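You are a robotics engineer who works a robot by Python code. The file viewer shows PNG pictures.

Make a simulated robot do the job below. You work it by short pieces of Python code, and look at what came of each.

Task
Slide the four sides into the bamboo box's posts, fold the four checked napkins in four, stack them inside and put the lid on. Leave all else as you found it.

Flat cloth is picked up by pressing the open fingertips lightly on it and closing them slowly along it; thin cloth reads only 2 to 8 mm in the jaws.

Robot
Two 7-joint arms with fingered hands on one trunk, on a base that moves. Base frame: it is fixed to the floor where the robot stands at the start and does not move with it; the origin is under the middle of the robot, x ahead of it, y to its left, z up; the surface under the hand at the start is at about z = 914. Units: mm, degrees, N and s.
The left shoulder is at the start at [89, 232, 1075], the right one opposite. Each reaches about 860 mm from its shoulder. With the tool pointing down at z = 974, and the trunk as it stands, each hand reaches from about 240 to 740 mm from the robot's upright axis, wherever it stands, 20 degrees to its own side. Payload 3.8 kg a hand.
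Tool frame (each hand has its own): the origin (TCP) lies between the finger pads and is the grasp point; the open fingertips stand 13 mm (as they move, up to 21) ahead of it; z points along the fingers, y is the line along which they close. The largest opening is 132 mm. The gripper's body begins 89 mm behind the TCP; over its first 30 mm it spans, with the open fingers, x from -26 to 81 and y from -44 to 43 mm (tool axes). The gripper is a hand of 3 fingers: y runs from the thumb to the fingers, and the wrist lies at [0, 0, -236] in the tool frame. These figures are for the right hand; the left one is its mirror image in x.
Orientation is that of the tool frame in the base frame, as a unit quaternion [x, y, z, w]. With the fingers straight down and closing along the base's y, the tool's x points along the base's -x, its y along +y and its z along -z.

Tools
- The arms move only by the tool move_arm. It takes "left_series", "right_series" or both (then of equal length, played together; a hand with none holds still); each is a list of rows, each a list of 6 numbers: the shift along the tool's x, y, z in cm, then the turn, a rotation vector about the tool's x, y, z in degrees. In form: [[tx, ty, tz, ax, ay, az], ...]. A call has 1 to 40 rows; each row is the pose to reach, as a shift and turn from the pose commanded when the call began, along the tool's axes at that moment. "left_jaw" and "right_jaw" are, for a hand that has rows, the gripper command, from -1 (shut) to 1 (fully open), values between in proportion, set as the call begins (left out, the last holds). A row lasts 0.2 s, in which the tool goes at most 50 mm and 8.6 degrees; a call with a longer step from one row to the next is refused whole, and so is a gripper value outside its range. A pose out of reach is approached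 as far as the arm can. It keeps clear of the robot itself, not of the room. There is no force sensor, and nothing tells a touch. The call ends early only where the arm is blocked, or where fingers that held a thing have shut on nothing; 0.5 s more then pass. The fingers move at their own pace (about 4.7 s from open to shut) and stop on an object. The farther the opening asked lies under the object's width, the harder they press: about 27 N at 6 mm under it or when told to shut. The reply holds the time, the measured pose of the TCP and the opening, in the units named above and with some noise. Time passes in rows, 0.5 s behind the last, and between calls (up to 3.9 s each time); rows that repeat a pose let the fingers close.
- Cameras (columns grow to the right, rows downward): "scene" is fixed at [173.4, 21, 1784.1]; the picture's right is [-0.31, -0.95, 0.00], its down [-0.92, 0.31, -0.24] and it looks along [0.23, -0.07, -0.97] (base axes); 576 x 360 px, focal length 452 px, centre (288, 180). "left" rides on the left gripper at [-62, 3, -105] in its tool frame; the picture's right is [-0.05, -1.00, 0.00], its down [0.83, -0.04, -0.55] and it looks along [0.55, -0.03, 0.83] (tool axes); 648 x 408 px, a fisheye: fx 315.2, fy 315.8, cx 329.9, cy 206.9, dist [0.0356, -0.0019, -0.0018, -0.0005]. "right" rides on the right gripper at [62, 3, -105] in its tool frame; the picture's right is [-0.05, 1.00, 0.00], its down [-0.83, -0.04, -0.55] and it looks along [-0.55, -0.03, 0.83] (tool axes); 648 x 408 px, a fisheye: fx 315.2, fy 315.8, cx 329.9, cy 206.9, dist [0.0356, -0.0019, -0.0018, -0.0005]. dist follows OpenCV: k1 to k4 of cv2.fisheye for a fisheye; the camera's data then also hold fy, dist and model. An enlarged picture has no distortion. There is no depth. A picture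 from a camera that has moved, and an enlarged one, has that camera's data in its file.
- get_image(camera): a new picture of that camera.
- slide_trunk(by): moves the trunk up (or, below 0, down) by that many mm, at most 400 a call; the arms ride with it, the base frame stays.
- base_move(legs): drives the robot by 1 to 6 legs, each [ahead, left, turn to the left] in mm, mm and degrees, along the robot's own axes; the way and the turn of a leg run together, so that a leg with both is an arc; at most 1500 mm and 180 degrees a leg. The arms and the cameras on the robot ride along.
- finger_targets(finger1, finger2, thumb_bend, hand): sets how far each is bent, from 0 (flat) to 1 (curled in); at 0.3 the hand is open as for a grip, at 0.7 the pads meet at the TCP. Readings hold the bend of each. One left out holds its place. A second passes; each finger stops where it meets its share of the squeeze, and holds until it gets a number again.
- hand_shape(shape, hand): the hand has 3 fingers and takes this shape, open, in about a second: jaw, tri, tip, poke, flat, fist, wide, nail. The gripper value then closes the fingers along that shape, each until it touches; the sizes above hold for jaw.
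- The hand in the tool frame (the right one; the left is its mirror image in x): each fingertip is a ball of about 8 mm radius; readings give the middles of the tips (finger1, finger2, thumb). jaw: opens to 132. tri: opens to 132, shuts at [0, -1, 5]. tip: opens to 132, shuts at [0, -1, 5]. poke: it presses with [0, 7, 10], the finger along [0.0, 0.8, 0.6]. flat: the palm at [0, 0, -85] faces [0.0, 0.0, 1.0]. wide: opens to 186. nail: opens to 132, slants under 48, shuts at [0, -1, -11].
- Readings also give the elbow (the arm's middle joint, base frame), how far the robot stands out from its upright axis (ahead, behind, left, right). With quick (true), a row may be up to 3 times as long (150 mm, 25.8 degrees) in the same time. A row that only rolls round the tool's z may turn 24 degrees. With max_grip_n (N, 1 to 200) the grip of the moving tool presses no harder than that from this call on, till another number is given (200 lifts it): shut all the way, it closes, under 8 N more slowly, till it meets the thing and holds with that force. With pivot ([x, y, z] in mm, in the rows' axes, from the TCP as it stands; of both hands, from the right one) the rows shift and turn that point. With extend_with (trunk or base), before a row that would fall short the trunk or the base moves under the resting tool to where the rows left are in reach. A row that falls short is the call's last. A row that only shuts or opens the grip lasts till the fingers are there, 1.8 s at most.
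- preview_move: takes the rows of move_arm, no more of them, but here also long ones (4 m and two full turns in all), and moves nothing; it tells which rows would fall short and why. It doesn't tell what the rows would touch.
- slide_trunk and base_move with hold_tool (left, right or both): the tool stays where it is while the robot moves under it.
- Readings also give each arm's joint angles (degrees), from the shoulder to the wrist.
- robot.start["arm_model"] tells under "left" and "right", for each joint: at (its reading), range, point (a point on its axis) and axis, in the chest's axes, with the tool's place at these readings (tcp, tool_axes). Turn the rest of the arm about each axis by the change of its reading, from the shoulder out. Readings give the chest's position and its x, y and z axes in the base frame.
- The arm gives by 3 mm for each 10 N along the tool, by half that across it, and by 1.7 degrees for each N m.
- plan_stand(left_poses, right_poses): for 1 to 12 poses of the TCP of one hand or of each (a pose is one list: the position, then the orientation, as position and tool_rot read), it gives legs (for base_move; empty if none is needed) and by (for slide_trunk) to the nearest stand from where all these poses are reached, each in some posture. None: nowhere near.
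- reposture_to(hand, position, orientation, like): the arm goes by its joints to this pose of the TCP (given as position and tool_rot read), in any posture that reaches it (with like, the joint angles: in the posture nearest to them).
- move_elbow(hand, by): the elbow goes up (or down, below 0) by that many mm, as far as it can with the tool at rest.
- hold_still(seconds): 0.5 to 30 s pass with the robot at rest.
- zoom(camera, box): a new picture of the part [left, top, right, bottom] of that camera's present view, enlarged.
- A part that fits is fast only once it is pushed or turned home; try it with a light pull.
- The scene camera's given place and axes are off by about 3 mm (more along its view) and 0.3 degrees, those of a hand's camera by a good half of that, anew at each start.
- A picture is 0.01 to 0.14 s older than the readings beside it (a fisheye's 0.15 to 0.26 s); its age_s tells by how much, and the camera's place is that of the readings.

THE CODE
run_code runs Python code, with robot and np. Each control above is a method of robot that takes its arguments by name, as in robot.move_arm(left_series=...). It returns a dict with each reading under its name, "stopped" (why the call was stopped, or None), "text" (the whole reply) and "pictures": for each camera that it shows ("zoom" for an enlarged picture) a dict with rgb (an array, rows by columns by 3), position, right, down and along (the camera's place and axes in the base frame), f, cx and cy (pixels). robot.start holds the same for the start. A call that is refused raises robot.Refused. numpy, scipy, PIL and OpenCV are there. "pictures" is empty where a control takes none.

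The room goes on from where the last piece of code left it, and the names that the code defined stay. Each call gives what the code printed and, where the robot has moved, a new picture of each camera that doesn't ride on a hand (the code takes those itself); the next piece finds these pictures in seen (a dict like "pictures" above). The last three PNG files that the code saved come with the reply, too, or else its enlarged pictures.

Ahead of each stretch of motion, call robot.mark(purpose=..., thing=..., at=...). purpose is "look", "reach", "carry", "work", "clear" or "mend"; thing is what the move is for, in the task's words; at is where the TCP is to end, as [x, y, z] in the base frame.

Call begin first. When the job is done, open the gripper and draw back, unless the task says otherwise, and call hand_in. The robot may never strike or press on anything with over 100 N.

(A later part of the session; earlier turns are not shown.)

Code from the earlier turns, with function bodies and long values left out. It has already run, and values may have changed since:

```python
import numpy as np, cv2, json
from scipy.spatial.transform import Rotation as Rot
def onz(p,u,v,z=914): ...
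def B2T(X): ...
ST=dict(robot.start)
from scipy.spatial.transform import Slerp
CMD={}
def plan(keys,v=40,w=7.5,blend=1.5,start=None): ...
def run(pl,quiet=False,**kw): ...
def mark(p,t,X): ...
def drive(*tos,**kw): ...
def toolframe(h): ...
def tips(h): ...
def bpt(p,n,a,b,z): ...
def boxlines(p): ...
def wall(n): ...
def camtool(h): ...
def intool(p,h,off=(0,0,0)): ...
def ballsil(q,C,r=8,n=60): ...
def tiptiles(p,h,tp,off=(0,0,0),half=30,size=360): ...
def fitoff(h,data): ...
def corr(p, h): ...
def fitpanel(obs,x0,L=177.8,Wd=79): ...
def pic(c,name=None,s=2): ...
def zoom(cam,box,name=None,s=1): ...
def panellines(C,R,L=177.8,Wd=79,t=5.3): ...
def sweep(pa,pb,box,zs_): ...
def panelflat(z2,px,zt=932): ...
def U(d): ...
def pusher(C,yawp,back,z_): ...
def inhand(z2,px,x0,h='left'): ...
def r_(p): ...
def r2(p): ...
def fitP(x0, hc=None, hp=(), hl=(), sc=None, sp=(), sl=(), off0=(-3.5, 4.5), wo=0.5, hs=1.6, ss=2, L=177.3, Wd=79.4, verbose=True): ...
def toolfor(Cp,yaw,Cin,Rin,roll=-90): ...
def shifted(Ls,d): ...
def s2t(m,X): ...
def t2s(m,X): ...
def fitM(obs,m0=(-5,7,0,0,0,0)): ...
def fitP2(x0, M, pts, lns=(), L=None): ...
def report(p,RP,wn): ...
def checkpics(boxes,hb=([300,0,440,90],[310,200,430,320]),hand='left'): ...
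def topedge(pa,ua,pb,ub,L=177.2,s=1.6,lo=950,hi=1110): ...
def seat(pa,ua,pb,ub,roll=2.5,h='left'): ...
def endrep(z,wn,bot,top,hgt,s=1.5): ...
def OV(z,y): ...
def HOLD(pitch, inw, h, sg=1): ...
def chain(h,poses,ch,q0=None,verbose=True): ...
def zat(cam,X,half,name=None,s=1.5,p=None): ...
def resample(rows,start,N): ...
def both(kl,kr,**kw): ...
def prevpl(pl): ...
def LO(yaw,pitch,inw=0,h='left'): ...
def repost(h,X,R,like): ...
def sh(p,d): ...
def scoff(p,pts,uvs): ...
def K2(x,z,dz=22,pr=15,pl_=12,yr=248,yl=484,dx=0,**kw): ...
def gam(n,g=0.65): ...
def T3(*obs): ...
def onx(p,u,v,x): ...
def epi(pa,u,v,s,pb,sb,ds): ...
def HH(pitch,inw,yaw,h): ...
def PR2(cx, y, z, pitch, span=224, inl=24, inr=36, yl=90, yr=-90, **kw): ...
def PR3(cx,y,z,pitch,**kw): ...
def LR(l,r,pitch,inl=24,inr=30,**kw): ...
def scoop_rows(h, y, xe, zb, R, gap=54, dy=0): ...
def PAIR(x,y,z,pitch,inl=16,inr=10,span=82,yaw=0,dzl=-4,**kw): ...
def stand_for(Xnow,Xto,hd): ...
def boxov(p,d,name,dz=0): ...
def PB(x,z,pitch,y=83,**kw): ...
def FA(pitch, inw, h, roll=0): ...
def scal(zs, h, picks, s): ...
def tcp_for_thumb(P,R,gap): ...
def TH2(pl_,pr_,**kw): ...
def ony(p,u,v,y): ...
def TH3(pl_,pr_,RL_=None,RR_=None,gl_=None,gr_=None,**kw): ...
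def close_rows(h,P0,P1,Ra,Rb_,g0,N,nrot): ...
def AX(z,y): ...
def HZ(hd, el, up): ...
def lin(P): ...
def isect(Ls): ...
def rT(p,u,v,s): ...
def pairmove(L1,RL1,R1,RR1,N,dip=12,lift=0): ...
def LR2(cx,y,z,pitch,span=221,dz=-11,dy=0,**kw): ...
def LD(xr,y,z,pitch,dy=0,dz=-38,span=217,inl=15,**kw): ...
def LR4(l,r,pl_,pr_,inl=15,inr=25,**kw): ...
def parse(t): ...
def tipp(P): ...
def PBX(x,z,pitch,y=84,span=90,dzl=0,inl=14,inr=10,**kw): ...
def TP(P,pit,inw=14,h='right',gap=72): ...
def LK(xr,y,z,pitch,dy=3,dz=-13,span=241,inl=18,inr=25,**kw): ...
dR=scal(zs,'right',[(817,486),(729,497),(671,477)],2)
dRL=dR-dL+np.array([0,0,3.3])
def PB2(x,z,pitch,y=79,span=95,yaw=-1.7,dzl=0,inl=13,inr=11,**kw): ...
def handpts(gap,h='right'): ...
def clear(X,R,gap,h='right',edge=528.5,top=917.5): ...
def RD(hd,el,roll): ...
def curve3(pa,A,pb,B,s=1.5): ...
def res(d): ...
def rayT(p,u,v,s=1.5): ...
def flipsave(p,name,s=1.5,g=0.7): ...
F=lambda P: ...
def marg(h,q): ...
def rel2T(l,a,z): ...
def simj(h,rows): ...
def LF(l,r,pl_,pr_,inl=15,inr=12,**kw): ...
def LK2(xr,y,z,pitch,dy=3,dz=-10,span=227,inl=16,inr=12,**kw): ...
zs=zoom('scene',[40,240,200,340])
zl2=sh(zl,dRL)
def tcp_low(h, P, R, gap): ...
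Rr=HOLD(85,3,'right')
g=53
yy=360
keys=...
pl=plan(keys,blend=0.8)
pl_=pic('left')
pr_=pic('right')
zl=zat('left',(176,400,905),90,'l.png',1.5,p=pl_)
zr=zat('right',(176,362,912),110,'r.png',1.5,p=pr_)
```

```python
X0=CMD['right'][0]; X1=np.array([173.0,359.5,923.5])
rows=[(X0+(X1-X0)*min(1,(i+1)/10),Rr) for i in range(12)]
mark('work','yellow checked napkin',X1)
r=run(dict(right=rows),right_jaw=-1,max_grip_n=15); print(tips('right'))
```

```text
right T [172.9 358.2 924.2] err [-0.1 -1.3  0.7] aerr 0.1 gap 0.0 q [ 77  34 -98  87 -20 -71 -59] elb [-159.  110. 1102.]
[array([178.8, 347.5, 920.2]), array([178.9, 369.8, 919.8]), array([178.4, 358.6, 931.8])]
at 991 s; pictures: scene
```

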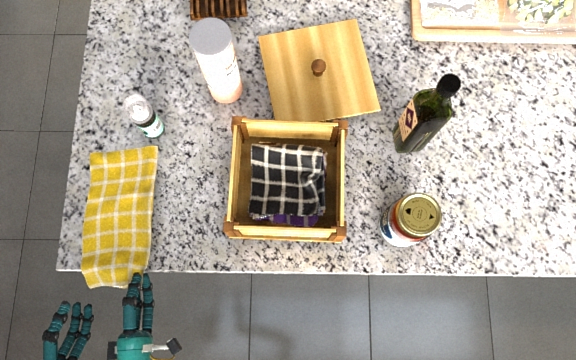

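```python
pl_=pic('left'); pr_=pic('right'); zs=zoom('scene',[40,240,200,340],'s.png',1.7)
zl=zat('left',(170,445,905),110,'l.png',1.5,p=pl_); zr=zat('right',(172,385,915),110,'r.png',1.5,p=pr_)
```

```text
at 991 s; pictures: s.png, l.png, r.png
```

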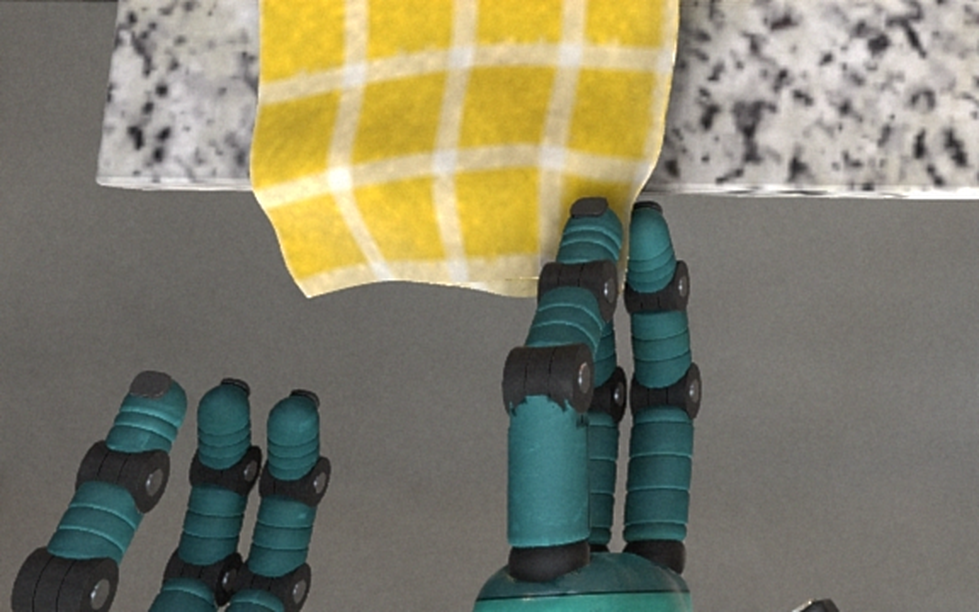

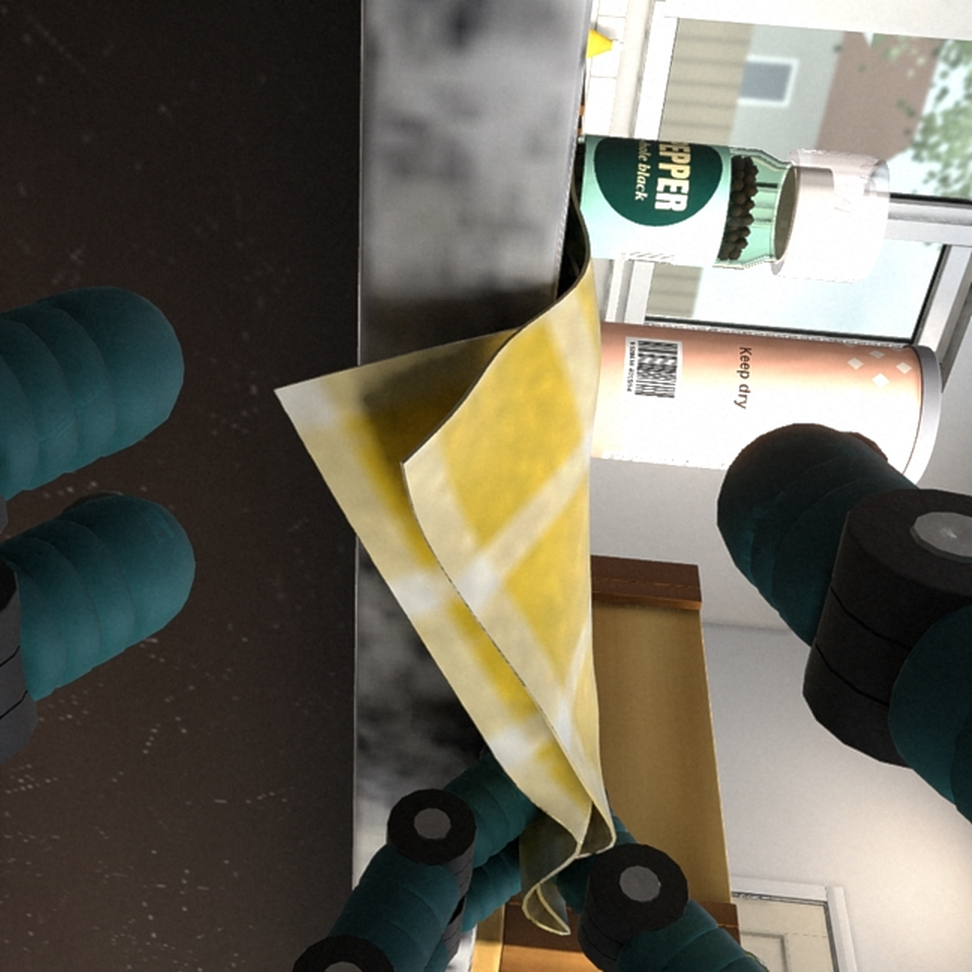

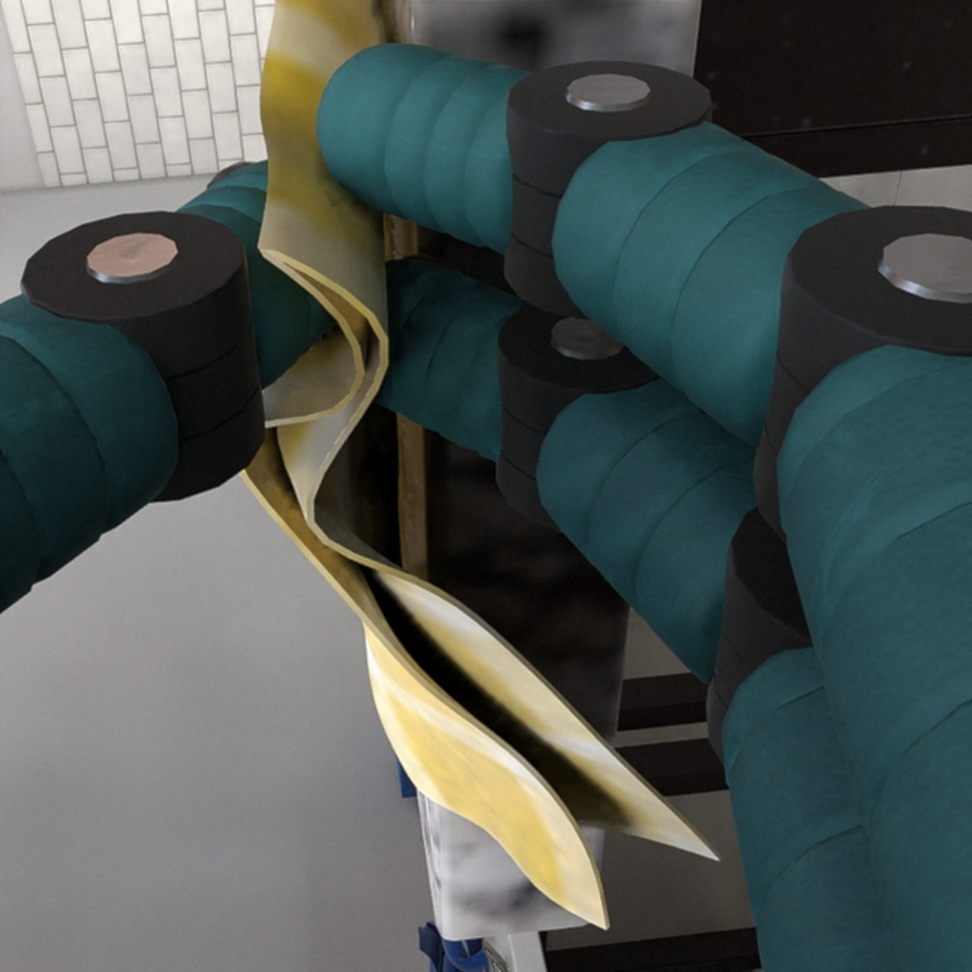

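```python
zl2=sh(zl,dRL); zs2=sh(zs,np.array([-0.7,5.1,0]))
print('lower-left',T3((zl2,275,390,1.5),(zr,718,860,1.5)),'upper-left',T3((zl2,402,463,1.5),(zr,607,927,1.5),(zs2,308,297,1.7)))
Rr2=HOLD(85,12,'right'); Rl=HOLD(85,6,'left')
pl=plan([dict(right=((163.5,356,924),Rr2),left=((135,464,904),HOLD(85,8,'left')))],v=8,w=3,blend=1)
mark('work','yellow checked napkin',(163.5,356,924))
r=run(pl)
```

```text
lower-left (array([168.9, 462.4, 878.9]), array([0.3, 0.3])) upper-left (array([158.3, 458.3, 897.8]), array([1. , 0.6, 1.2]))
left T [134.7 463.8 903.7] err [-0.3 -0.2 -0.3] aerr 0.2 gap 53.2 q [  87   27 -115   90  -15  -79  -46] elb [-138.  707. 1132.]
right T [163.7 355.  924.3] err [ 0.2 -1.   0.3] aerr 0.3 gap 0.0 q [  78   40 -101   91  -26  -64  -54] elb [-165.   82. 1115.]
at 992 s; pictures: scene
```

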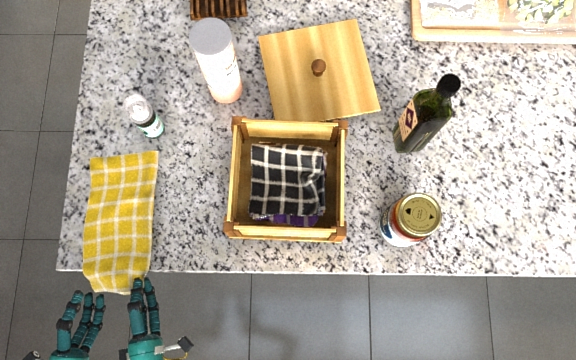

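```python
pl_=pic('left'); pr_=pic('right'); zs=zoom('scene',[40,240,200,340],'s.png',1.7)
zl=zat('left',(168,440,900),110,'l.png',1.5,p=pl_); zr=zat('right',(168,410,908),110,'r.png',1.5,p=pr_)
```

```text
at 992 s; pictures: s.png, l.png, r.png
```

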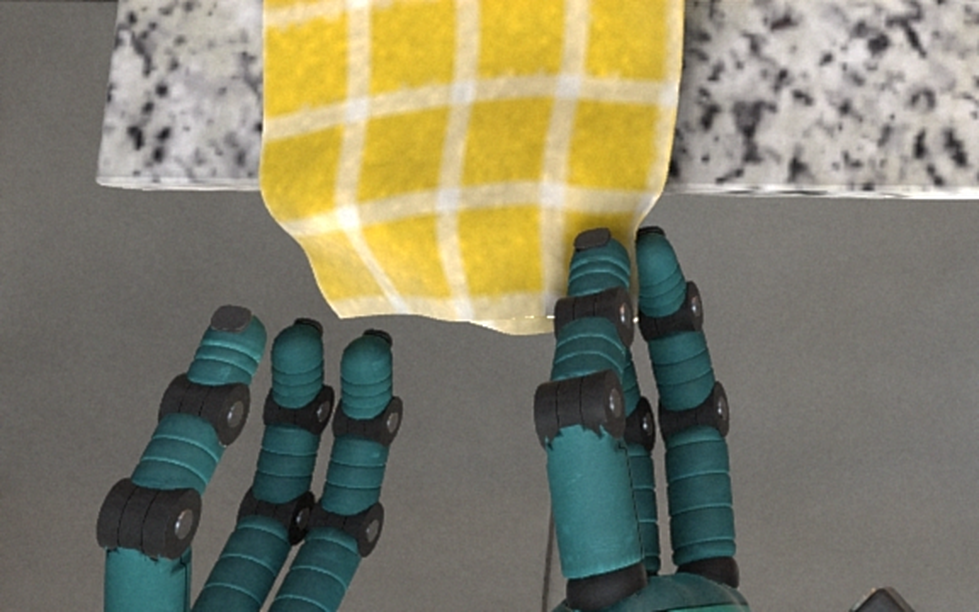

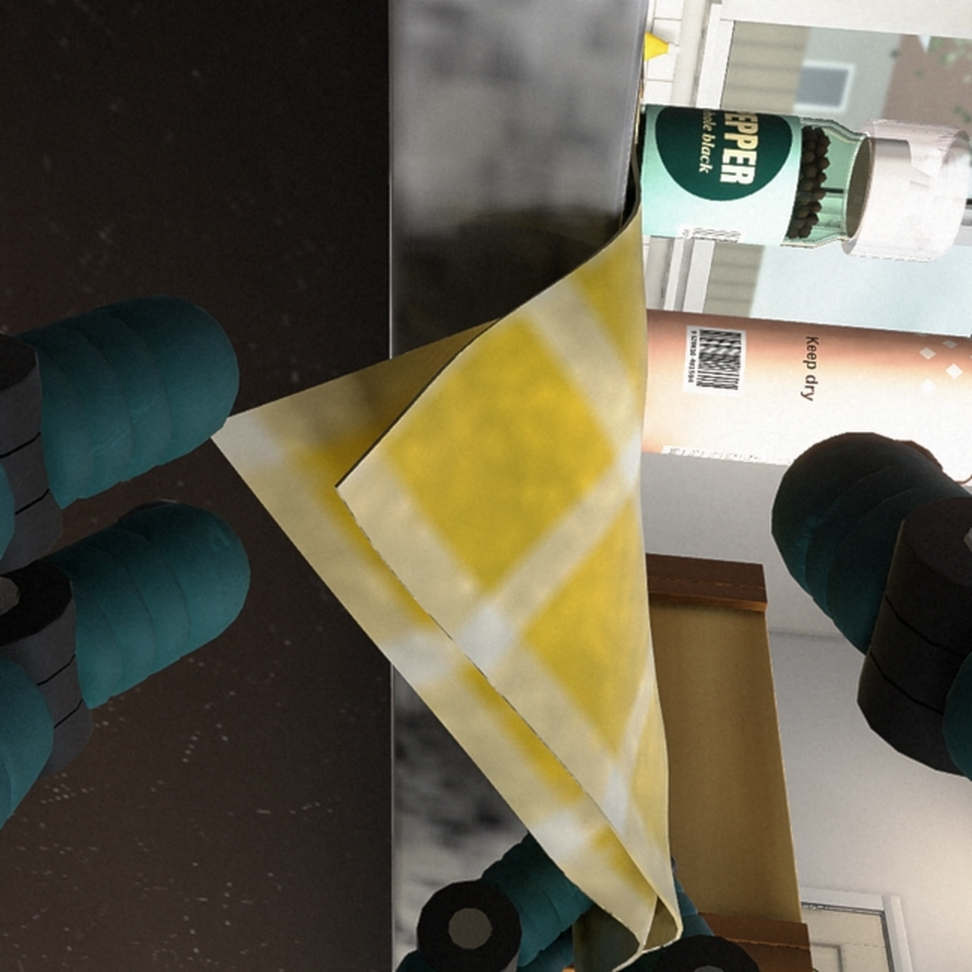

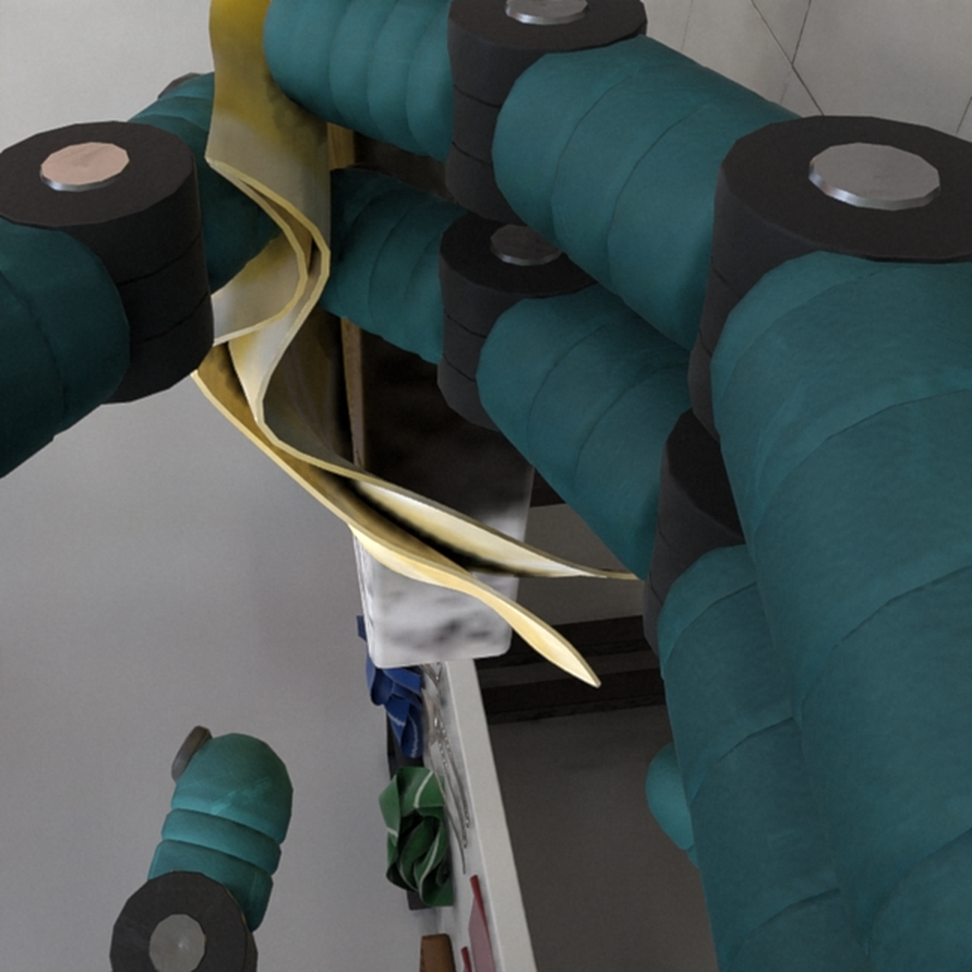

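```python
zr2=sh(zr,-dRL); zs2=sh(zs,np.array([-3.7,8,0]))
print('left-told: lower corner',T3((zl,203,424,1.5),(zr2,660,581,1.5)),'upper corner',T3((zl,336,488,1.5),(zr2,599,686,1.5),(zs2,340,318,1.7)))
print('u1',T3((zl,468,655,1.5),(zs2,405,316,1.7)),'side stripe',T3((zl,545,292,1.5),(zs2,297,235,1.7)))
curve3(zl,[(300,548),(392,662),(470,755),(560,858)],zr2,[(660,581),(600,570),(540,550),(450,510),(380,480),(300,452),(262,425)]);
curve3(zl,[(300,392),(400,355),(490,323)],zr2,[(660,581),(560,577),(470,572),(400,560)]);
```

```text
left-told: lower corner (array([162.8, 452.8, 868. ]), array([3.2, 3.2])) upper corner (array([148.5, 455.1, 884.3]), array([0.3, 0.7, 0.6]))
u1 (array([149.1, 429.3, 899.8]), array([0.4, 0.4])) side stripe (array([174. , 465.5, 904.4]), array([2.2, 2.2]))
(300, 548) [646. 578.] [156.7 438.4 877.5] [0. 0.]
(392, 662) [579. 563.] [152.2 424.1 889.8] [0. 0.]
(470, 755) [506. 535.] [149.5 410.5 901.1] [0. 0.]
(560, 858) [397. 487.] [146.6 393.5 915. ] [0. 0.]
(300, 392) [622. 579.] [166.3 455.4 876.2] [0.1 0.1]
(400, 355) [538. 576.] [170.7 459.2 888.1] [0. 0.]
(490, 323) [470. 572.] [174.7 462.5 898.7] [0.1 0.1]
at 992 s; pictures: none, as the robot has not moved
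```

```python
Rl=HOLD(85,4,'left'); g=53; yy=449.5
K=lambda P,**kw: dict(left=(tcp_low('left',P,Rl,g),Rl),**kw)
keys=[K((146,455,853),v=12),K((173,yy,853),v=11),K((175.5,yy,866),v=9),K((172,yy,884),v=9),K((167,yy,896),v=8)]
pl=plan(keys,blend=0.8)
print([ (X+R@np.array([0,35,5.5])).round().tolist() for X,R in pl['left']])
ok=prevpl(pl)
if ok:
    mark('reach','yellow checked napkin',pl['left'][-1][0])
    r=run(pl); print(tips('left'))
```

```text
[[140.0, 461.0, 864.0], [145.0, 456.0, 855.0], [154.0, 453.0, 853.0], [163.0, 451.0, 853.0], [172.0, 450.0, 854.0], [175.0, 450.0, 861.0], [175.0, 450.0, 869.0], [173.0, 450.0, 878.0], [171.0, 450.0, 885.0], [169.0, 450.0, 892.0], [167.0, 450.0, 896.0]]
11 rows: every row is in reach
left T [164.1 449.2 931.3] err [-0.5 -0.7 -0. ] aerr 0.3 gap 53.2 q [  89   24 -112   84   -8  -77  -50] elb [-135.  686. 1144.]
[array([168.2, 461.2, 896.5]), array([166.3, 436.6, 896.4]), array([170.9, 448.2, 967. ])]
at 995 s; pictures: scene
```

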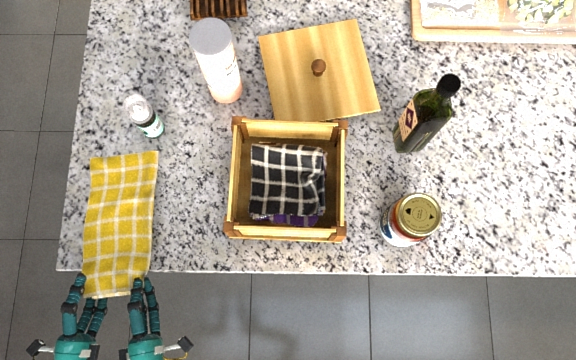

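```python
pl_=pic('left'); pr_=pic('right'); zs=zoom('scene',[40,240,200,340],'s.png',1.7)
zl=zat('left',(160,445,910),110,'l.png',1.5,p=pl_); zr=zat('right',(162,420,912),100,'r.png',1.5,p=pr_)
```

```text
at 995 s; pictures: s.png, l.png, r.png
```

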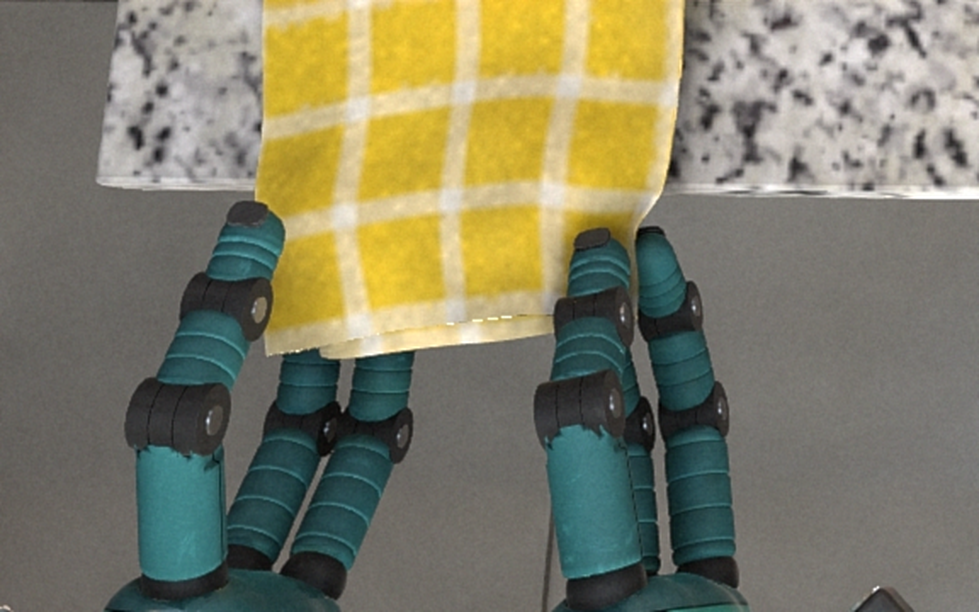

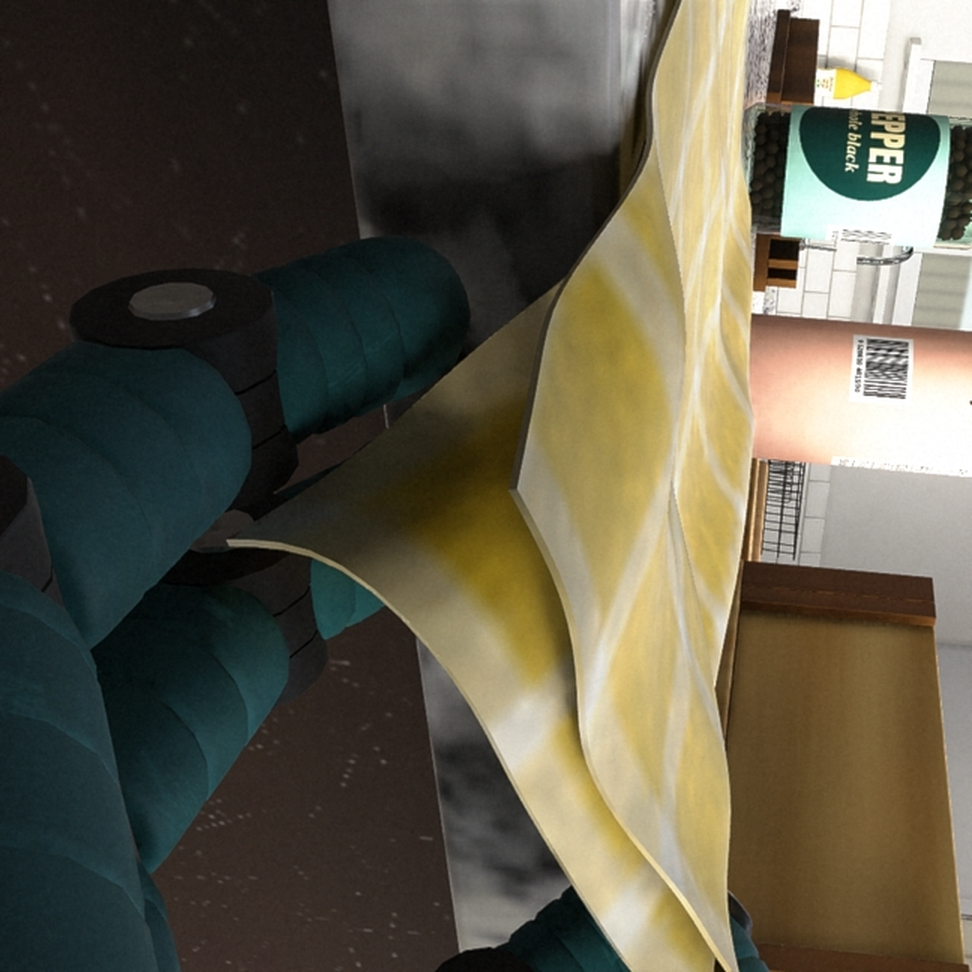

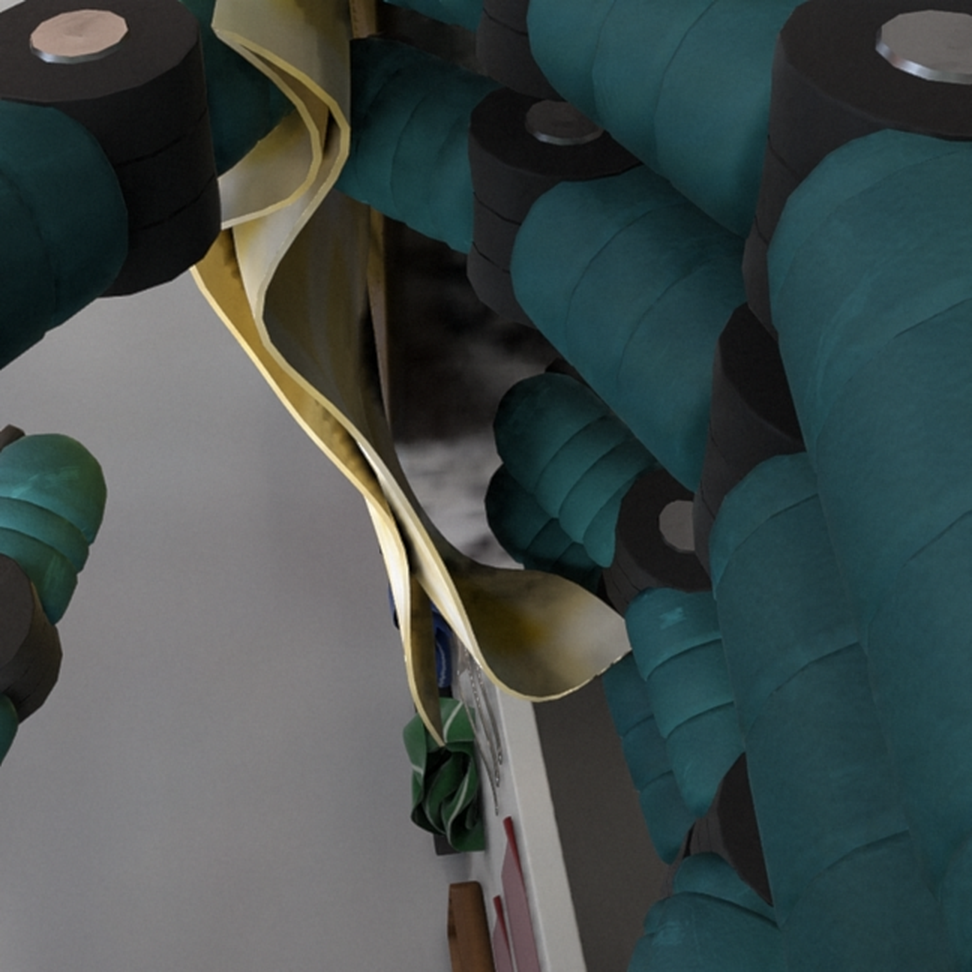

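```python
X0=CMD['left'][0]; X1=np.array([154.5,450.5,920.5]); Rl2=HOLD(85,7,'left'); sl=Slerp([0,1],Rot.from_matrix([Rl,Rl2]))
rows=[(X0+(X1-X0)*min(1,(i+1)/8),sl(min(1,(i+1)/8)).as_matrix()) for i in range(12)]
mark('work','yellow checked napkin',X1)
r=run(dict(left=rows),left_jaw=-1,max_grip_n=15); print(tips('left'))
```

```text
left T [154.3 449.9 920.2] err [-0.2 -0.6 -0.3] aerr 0.2 gap 0.0 q [  88   26 -113   86  -11  -76  -48] elb [-137.  695. 1140.]
[array([161.2, 461.9, 914.6]), array([158.3, 437.4, 914.2]), array([159.6, 449.1, 925.8])]
at 997 s; pictures: scene
```

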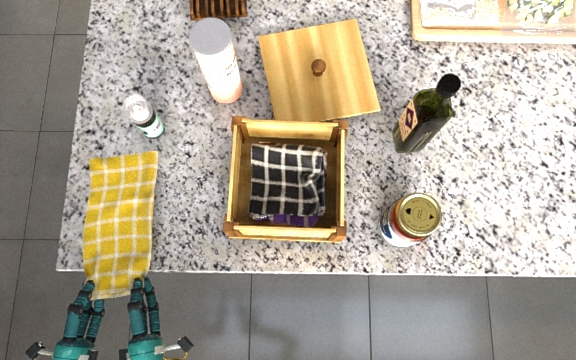

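```python
pl_=pic('left'); pr_=pic('right'); zs=zoom('scene',[40,240,200,340],'s.png',1.7)
zl=zat('left',(155,445,918),100,'l.png',1.5,p=pl_); zr=zat('right',(155,425,920),80,'r.png',1.5,p=pr_)
```

```text
at 997 s; pictures: s.png, l.png, r.png
```

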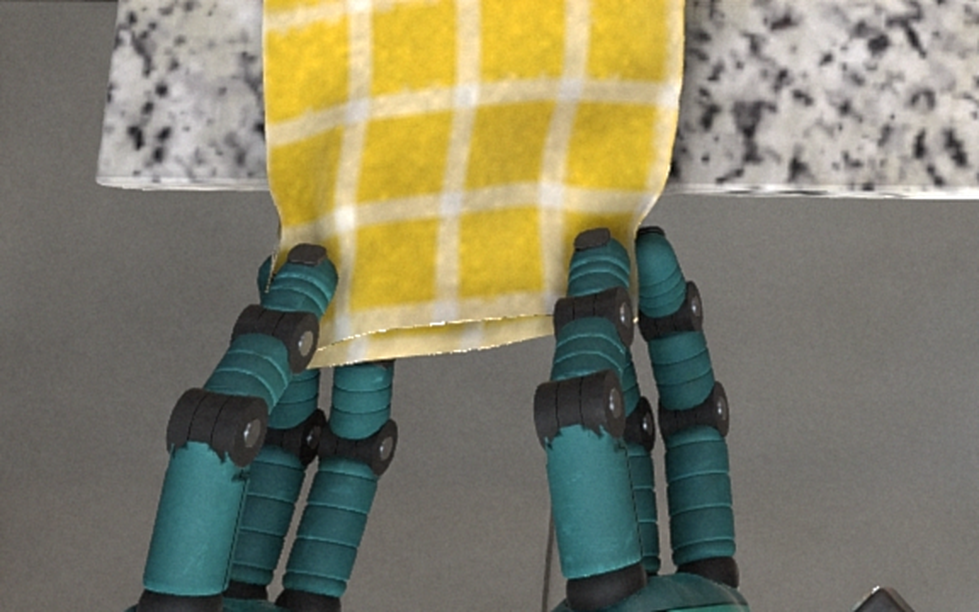

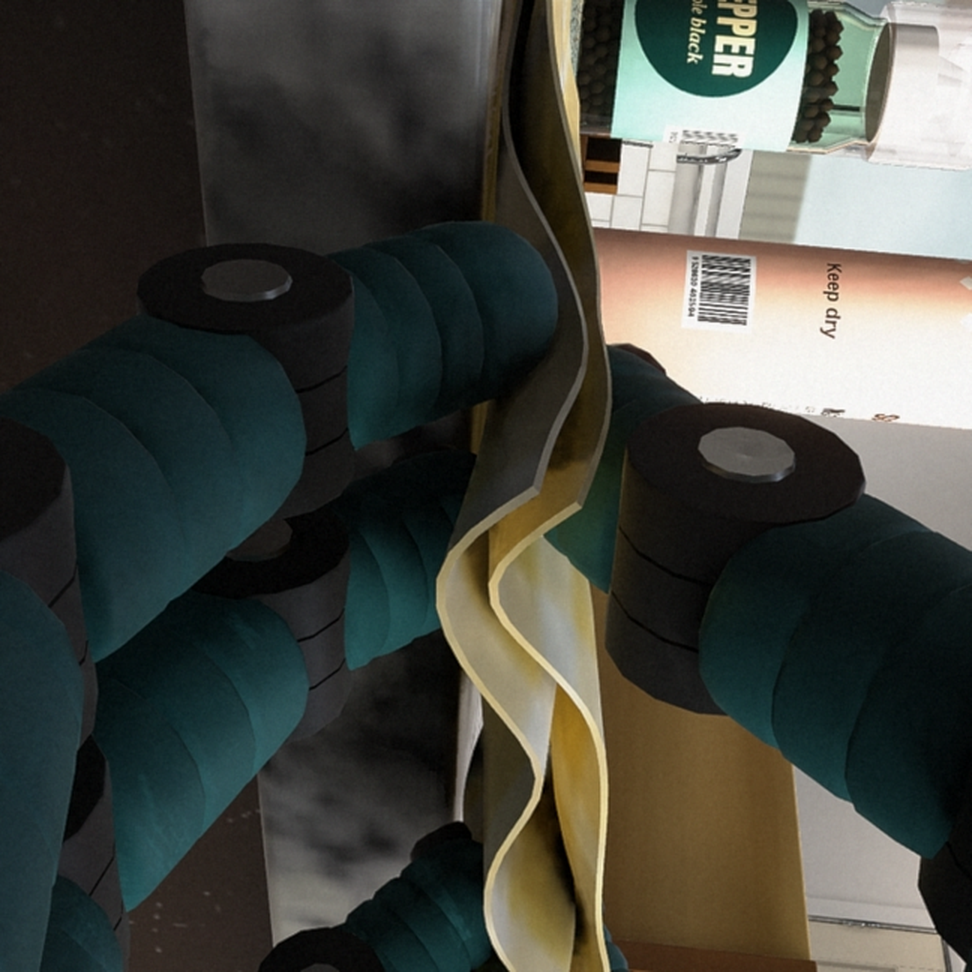

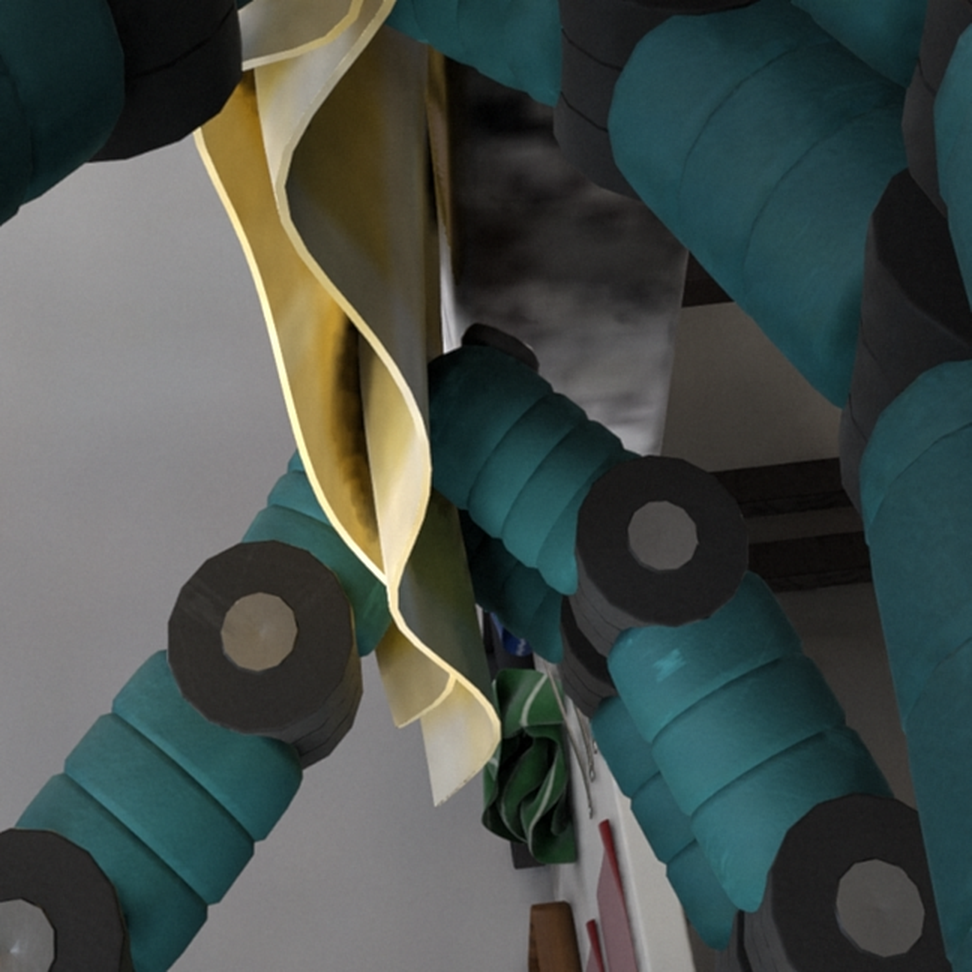

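```python
yc=(449.9+dRL[1]+355)/2; kw=dict(span=92,dzl=0,inl=13,inr=12)
keys=[PAIR(167,yc,960,78,span=92,dzl=0,inl=10,inr=12,yaw=2),PAIR(185,yc,1050,60,**kw),PAIR(160,yc,1160,42,**kw),PAIR(105,yc,1288,30,**kw)]
pl=plan(keys,v=28,w=6)
ok=prevpl(pl)
if ok:
    mark('carry','yellow checked napkin',(105,yc,1288))
    r=run(pl)
```

```text
16 rows: every row is in reach
left T [ 100.2  448.5 1284.2] err [-1.3 -1.2 -0.5] aerr 0.2 gap 0.0 q [ 134   44  -95   68  115  -70 -130] elb [-213.  716. 1416.]
right T [ 104.1  354.7 1288. ] err [-0.9 -0.5  0. ] aerr 0.2 gap 0.0 q [ 133   51  -94   71  114  -72 -135] elb [-224.  110. 1411.]
at 1001 s; pictures: scene
```

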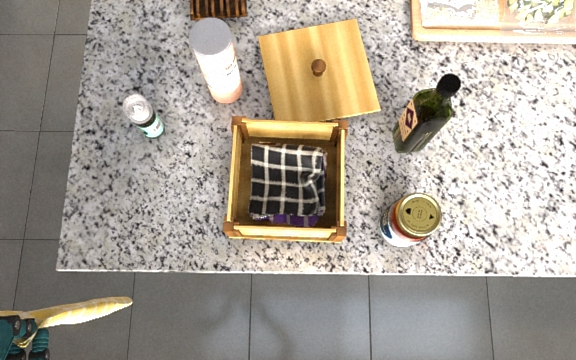

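```python
pl_=pic('left','l.png',1.5); pr_=pic('right','r.png',1.5); zs=zoom('scene',[0,240,192,360],'s.png',1.5)
```

```text
at 1003 s; pictures: l.png, r.png, s.png
```

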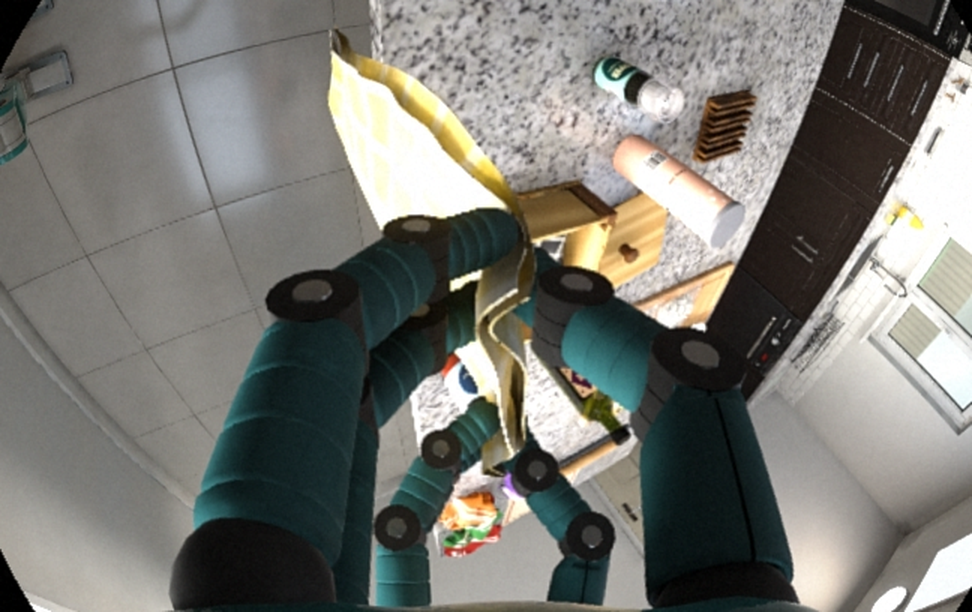

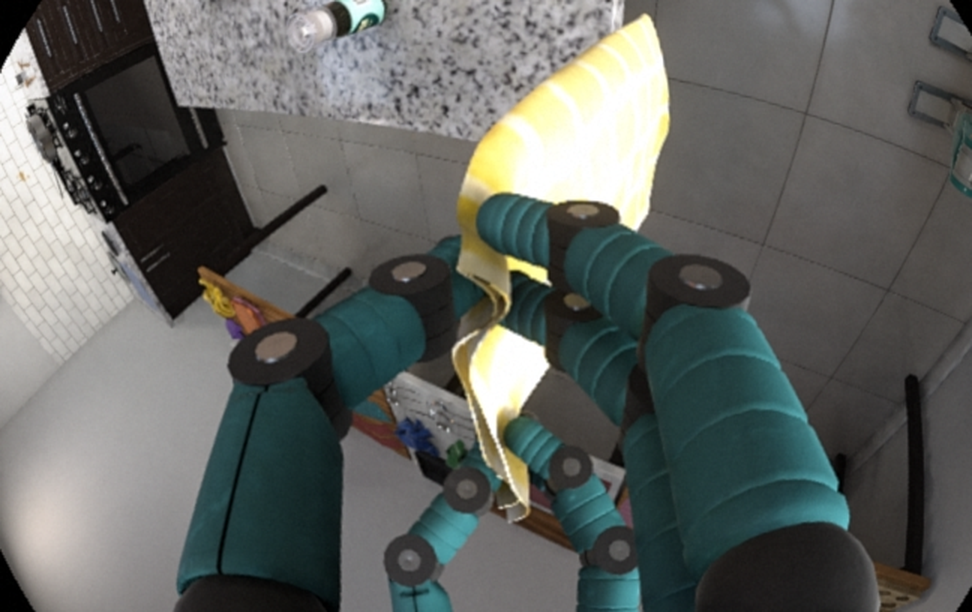

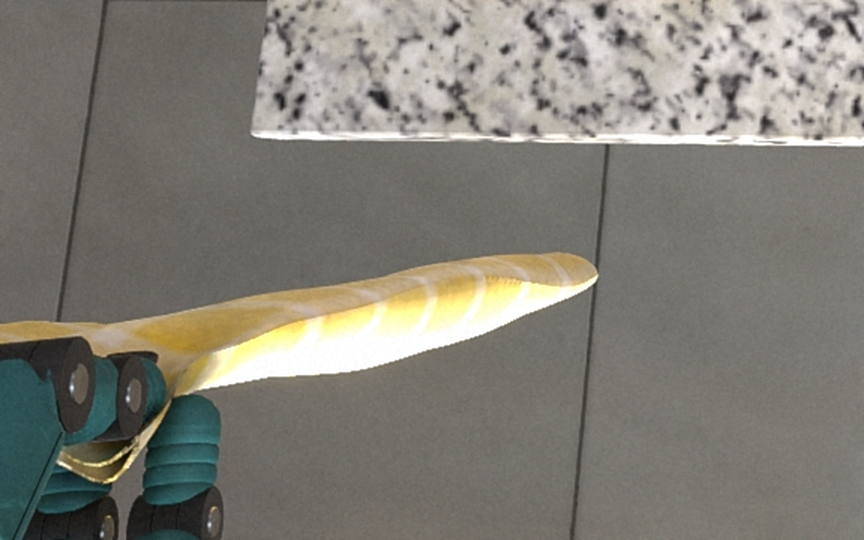

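```python
print(B2T(onz(zs,597/1.5,272/1.5,1040)),B2T(onz(pr_,647/1.5,15/1.5,1040)),B2T(onz(pl_,332/1.5,30/1.5,1040)))
st=stand_for((105,yc),(298,84),0); print(st)
mark('carry','yellow checked napkin',(298,84,1288))
drive(st)
```

```text
[ 140.1  322.7 1040. ] [ 130.   335.1 1040. ] [ 114.2  463.3 1040. ]
(np.float64(-288.4803360040826), np.float64(113.05198941117659), 0)
stopped None base [-290.1  123.1   -0.1] chest [-250.6, 210.7, 1182.5] out [620.0, 280.0, 360.0, 400.0]
left T [ 293.5  136.7 1283.7] err [0. 0. 0.] aerr 0.0 gap 0.0 q [ 134   44  -95   68  115  -70 -130] elb [ -22.  402. 1416.]
right T [ 298.1   42.7 1287.3] err [0. 0. 0.] aerr 0.0 gap 0.0 q [ 133   51  -94   71  114  -72 -135] elb [ -29. -204. 1411.]
at 1007 s; pictures: scene
```

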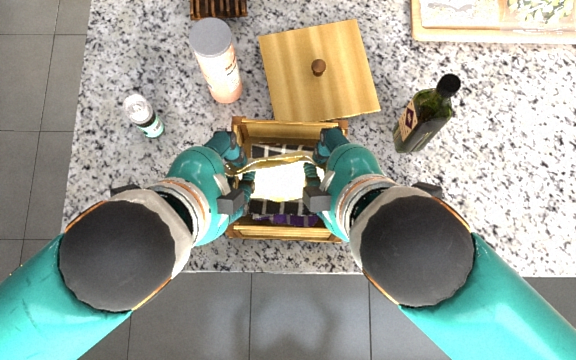

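```python
zs=zoom('scene',[200,110,376,250],'s.png',1.7); pl_=pic('left'); pr_=pic('right')
zl=zoom('left',[150,0,390,240],'l.png',1.5); zr=zoom('right',[280,0,520,240],'r.png',1.5)
```

```text
at 1008 s; pictures: s.png, l.png, r.png
```

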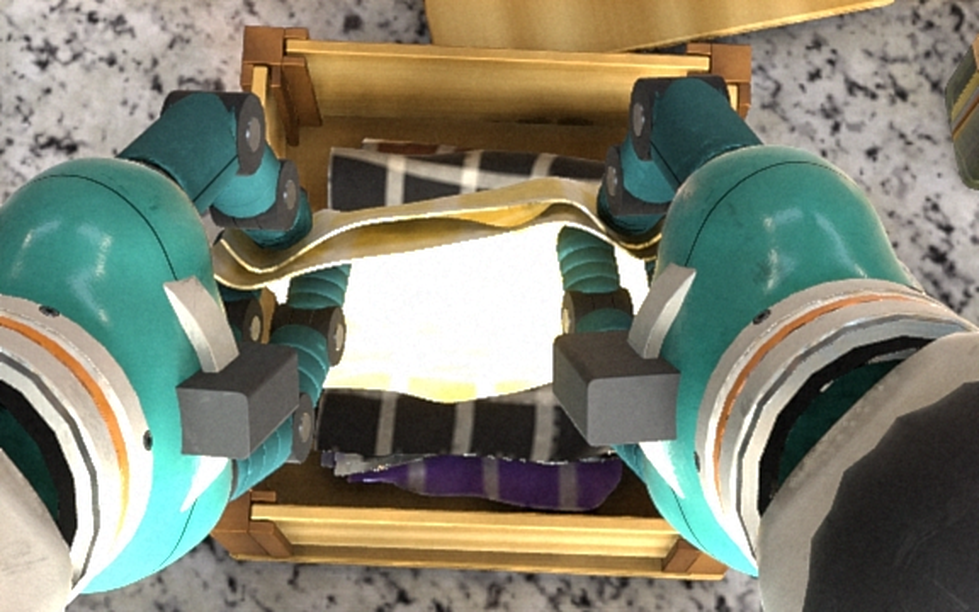

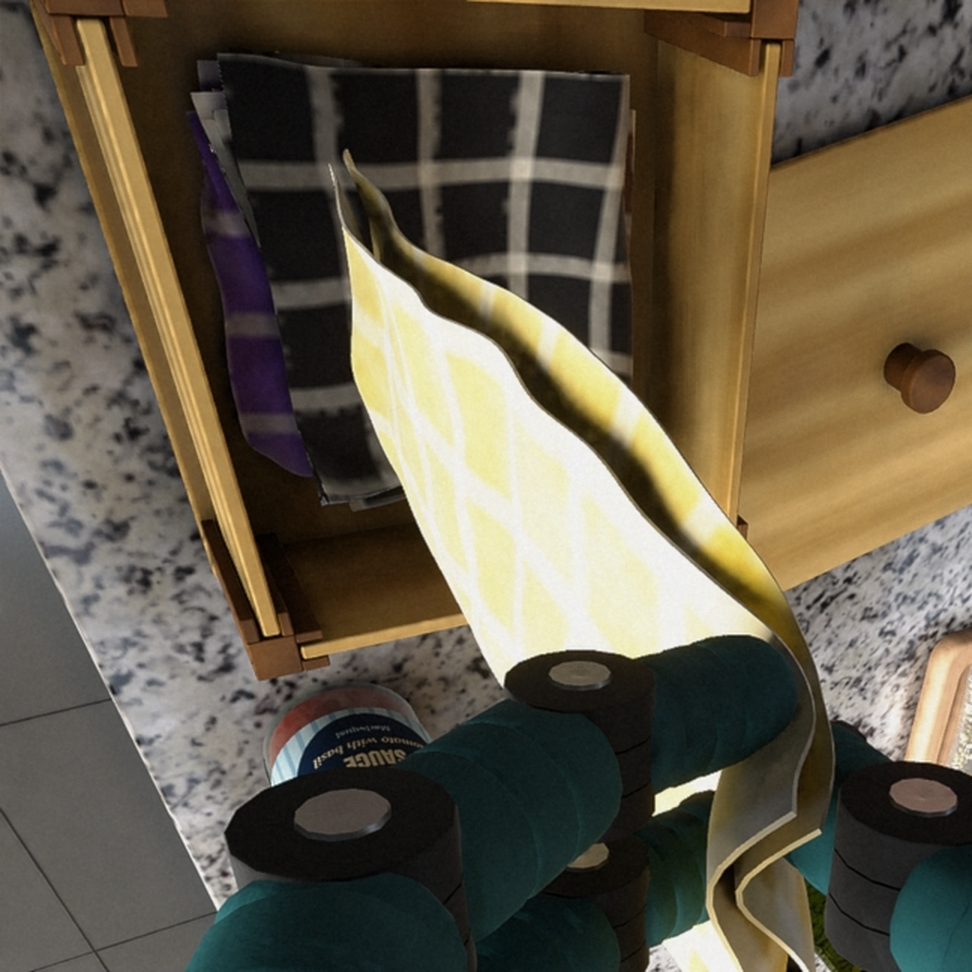

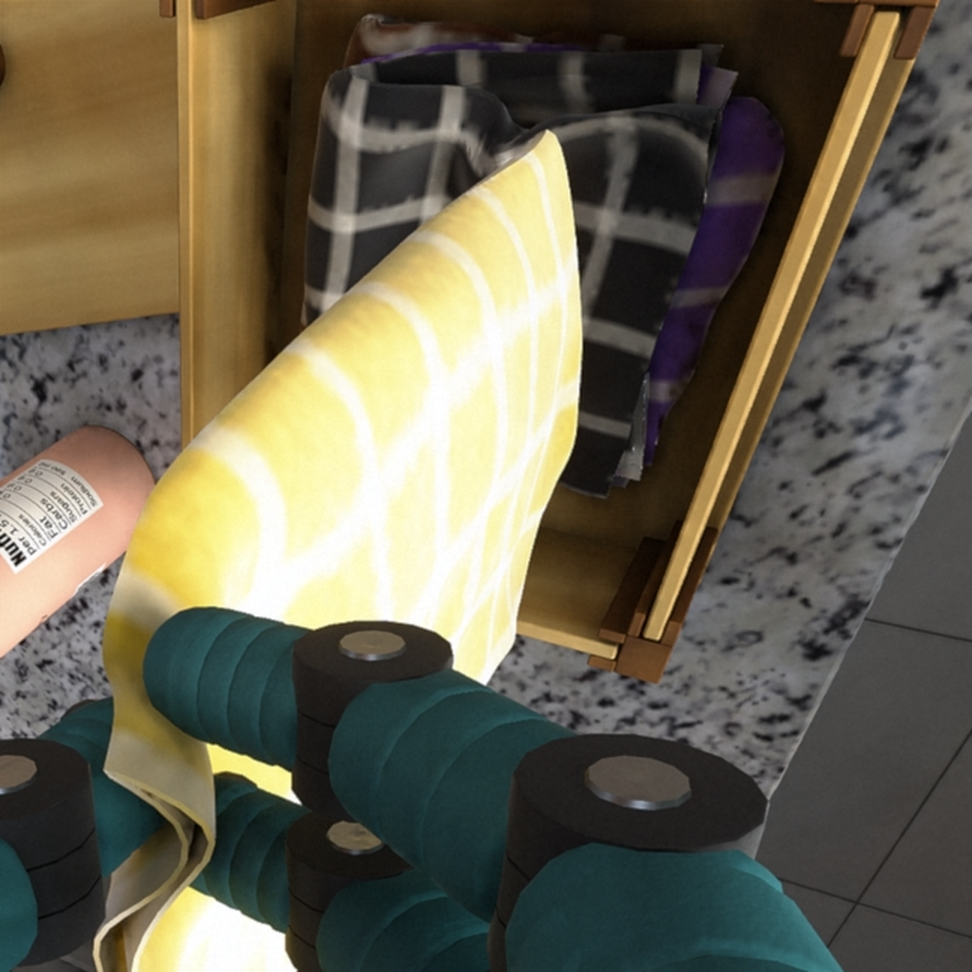

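```python
zs2=sh(zs,dR); zl2=sh(zl,dRL)
for u,v in [(325,386),(450,402),(550,383)]: print('hem',B2T(onz(zs2,u/1.7,v/1.7,1037)).round())
print('L',B2T(onz(zl2,331/1.5,164/1.5,1037)).round(),B2T(onz(zl2,346/1.5,149/1.5,1037)).round(),'R',B2T(onz(zr,549/1.5,130/1.5,1037)).round())
print('black near-left',T3((zl2,218,54,1.5),(zr,607,495,1.5)),'near-right',T3((zl2,322,503,1.5),(zr,722,108,1.5)),'far-left',T3((zl2,630,75,1.5),(zs2,332,149,1.7)))
pl=plan([PB2(455,1075,30,y=86,span=90)]); prevpl(pl)
```

```text
hem [ 308.  146. 1037.]
hem [ 303.   98. 1037.]
hem [ 310.   59. 1037.]
L [ 307.  148. 1037.] [ 312.  151. 1037.] R [ 326.   24. 1037.]
black near-left (array([296.8, 158.4, 950.5]), array([0.6, 0.6])) near-right (array([290.7,  27.3, 976.6]), array([0.3, 0.3])) far-left (array([428.6, 152.5, 963.2]), array([0.1, 0.1]))
9 rows: left hand would fall short: row 9 (row 9: the arm is stretched; short by 12.0 mm and 0.0 degrees; the last pose is in reach with the trunk moved by -50.0 mm; with extend_with the robot looks for a place from which the rows are in reach)
at 1008 s; pictures: scene
```

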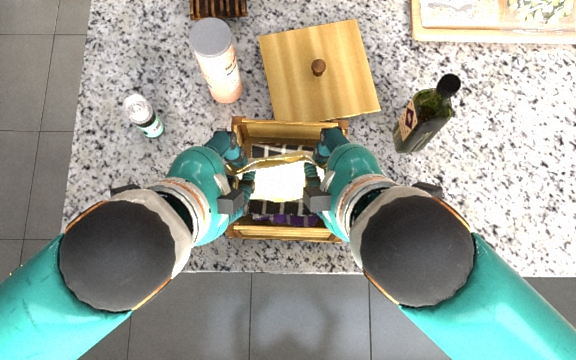

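```python
kw=dict(y=86.5,span=90,inl=13,inr=12)
keys=[PB2(286,1252,27,yaw=-4,**kw),PB2(285,1219,25,yaw=-4,dzl=-6,**kw),PB2(302,1200,26,yaw=-4,dzl=-6,**kw),PB2(338,1172,29,yaw=-3,dzl=-5,**kw),PB2(398,1122,34,yaw=-2,dzl=-3,**kw),PB2(451,1076,38,yaw=-1,**kw)]
pl=plan(keys,v=18,w=5)
ok=prevpl(pl)
if ok:
    mark('work','yellow checked napkin',(451,84,1076))
    r=run(pl)
```

```text
19 rows: every row is in reach
left T [ 448.5  131.5 1072.8] err [0.2 0.4 0.1] aerr 0.2 gap 0.0 q [ 110   26 -100   44  105  -46 -143] elb [  52.  343. 1271.]
right T [ 450.1   39.  1076.4] err [-0.1  0.3  0.4] aerr 0.1 gap 0.0 q [ 109   36  -99   52  101  -46 -141] elb [  48. -157. 1281.]
at 1013 s; pictures: scene
```

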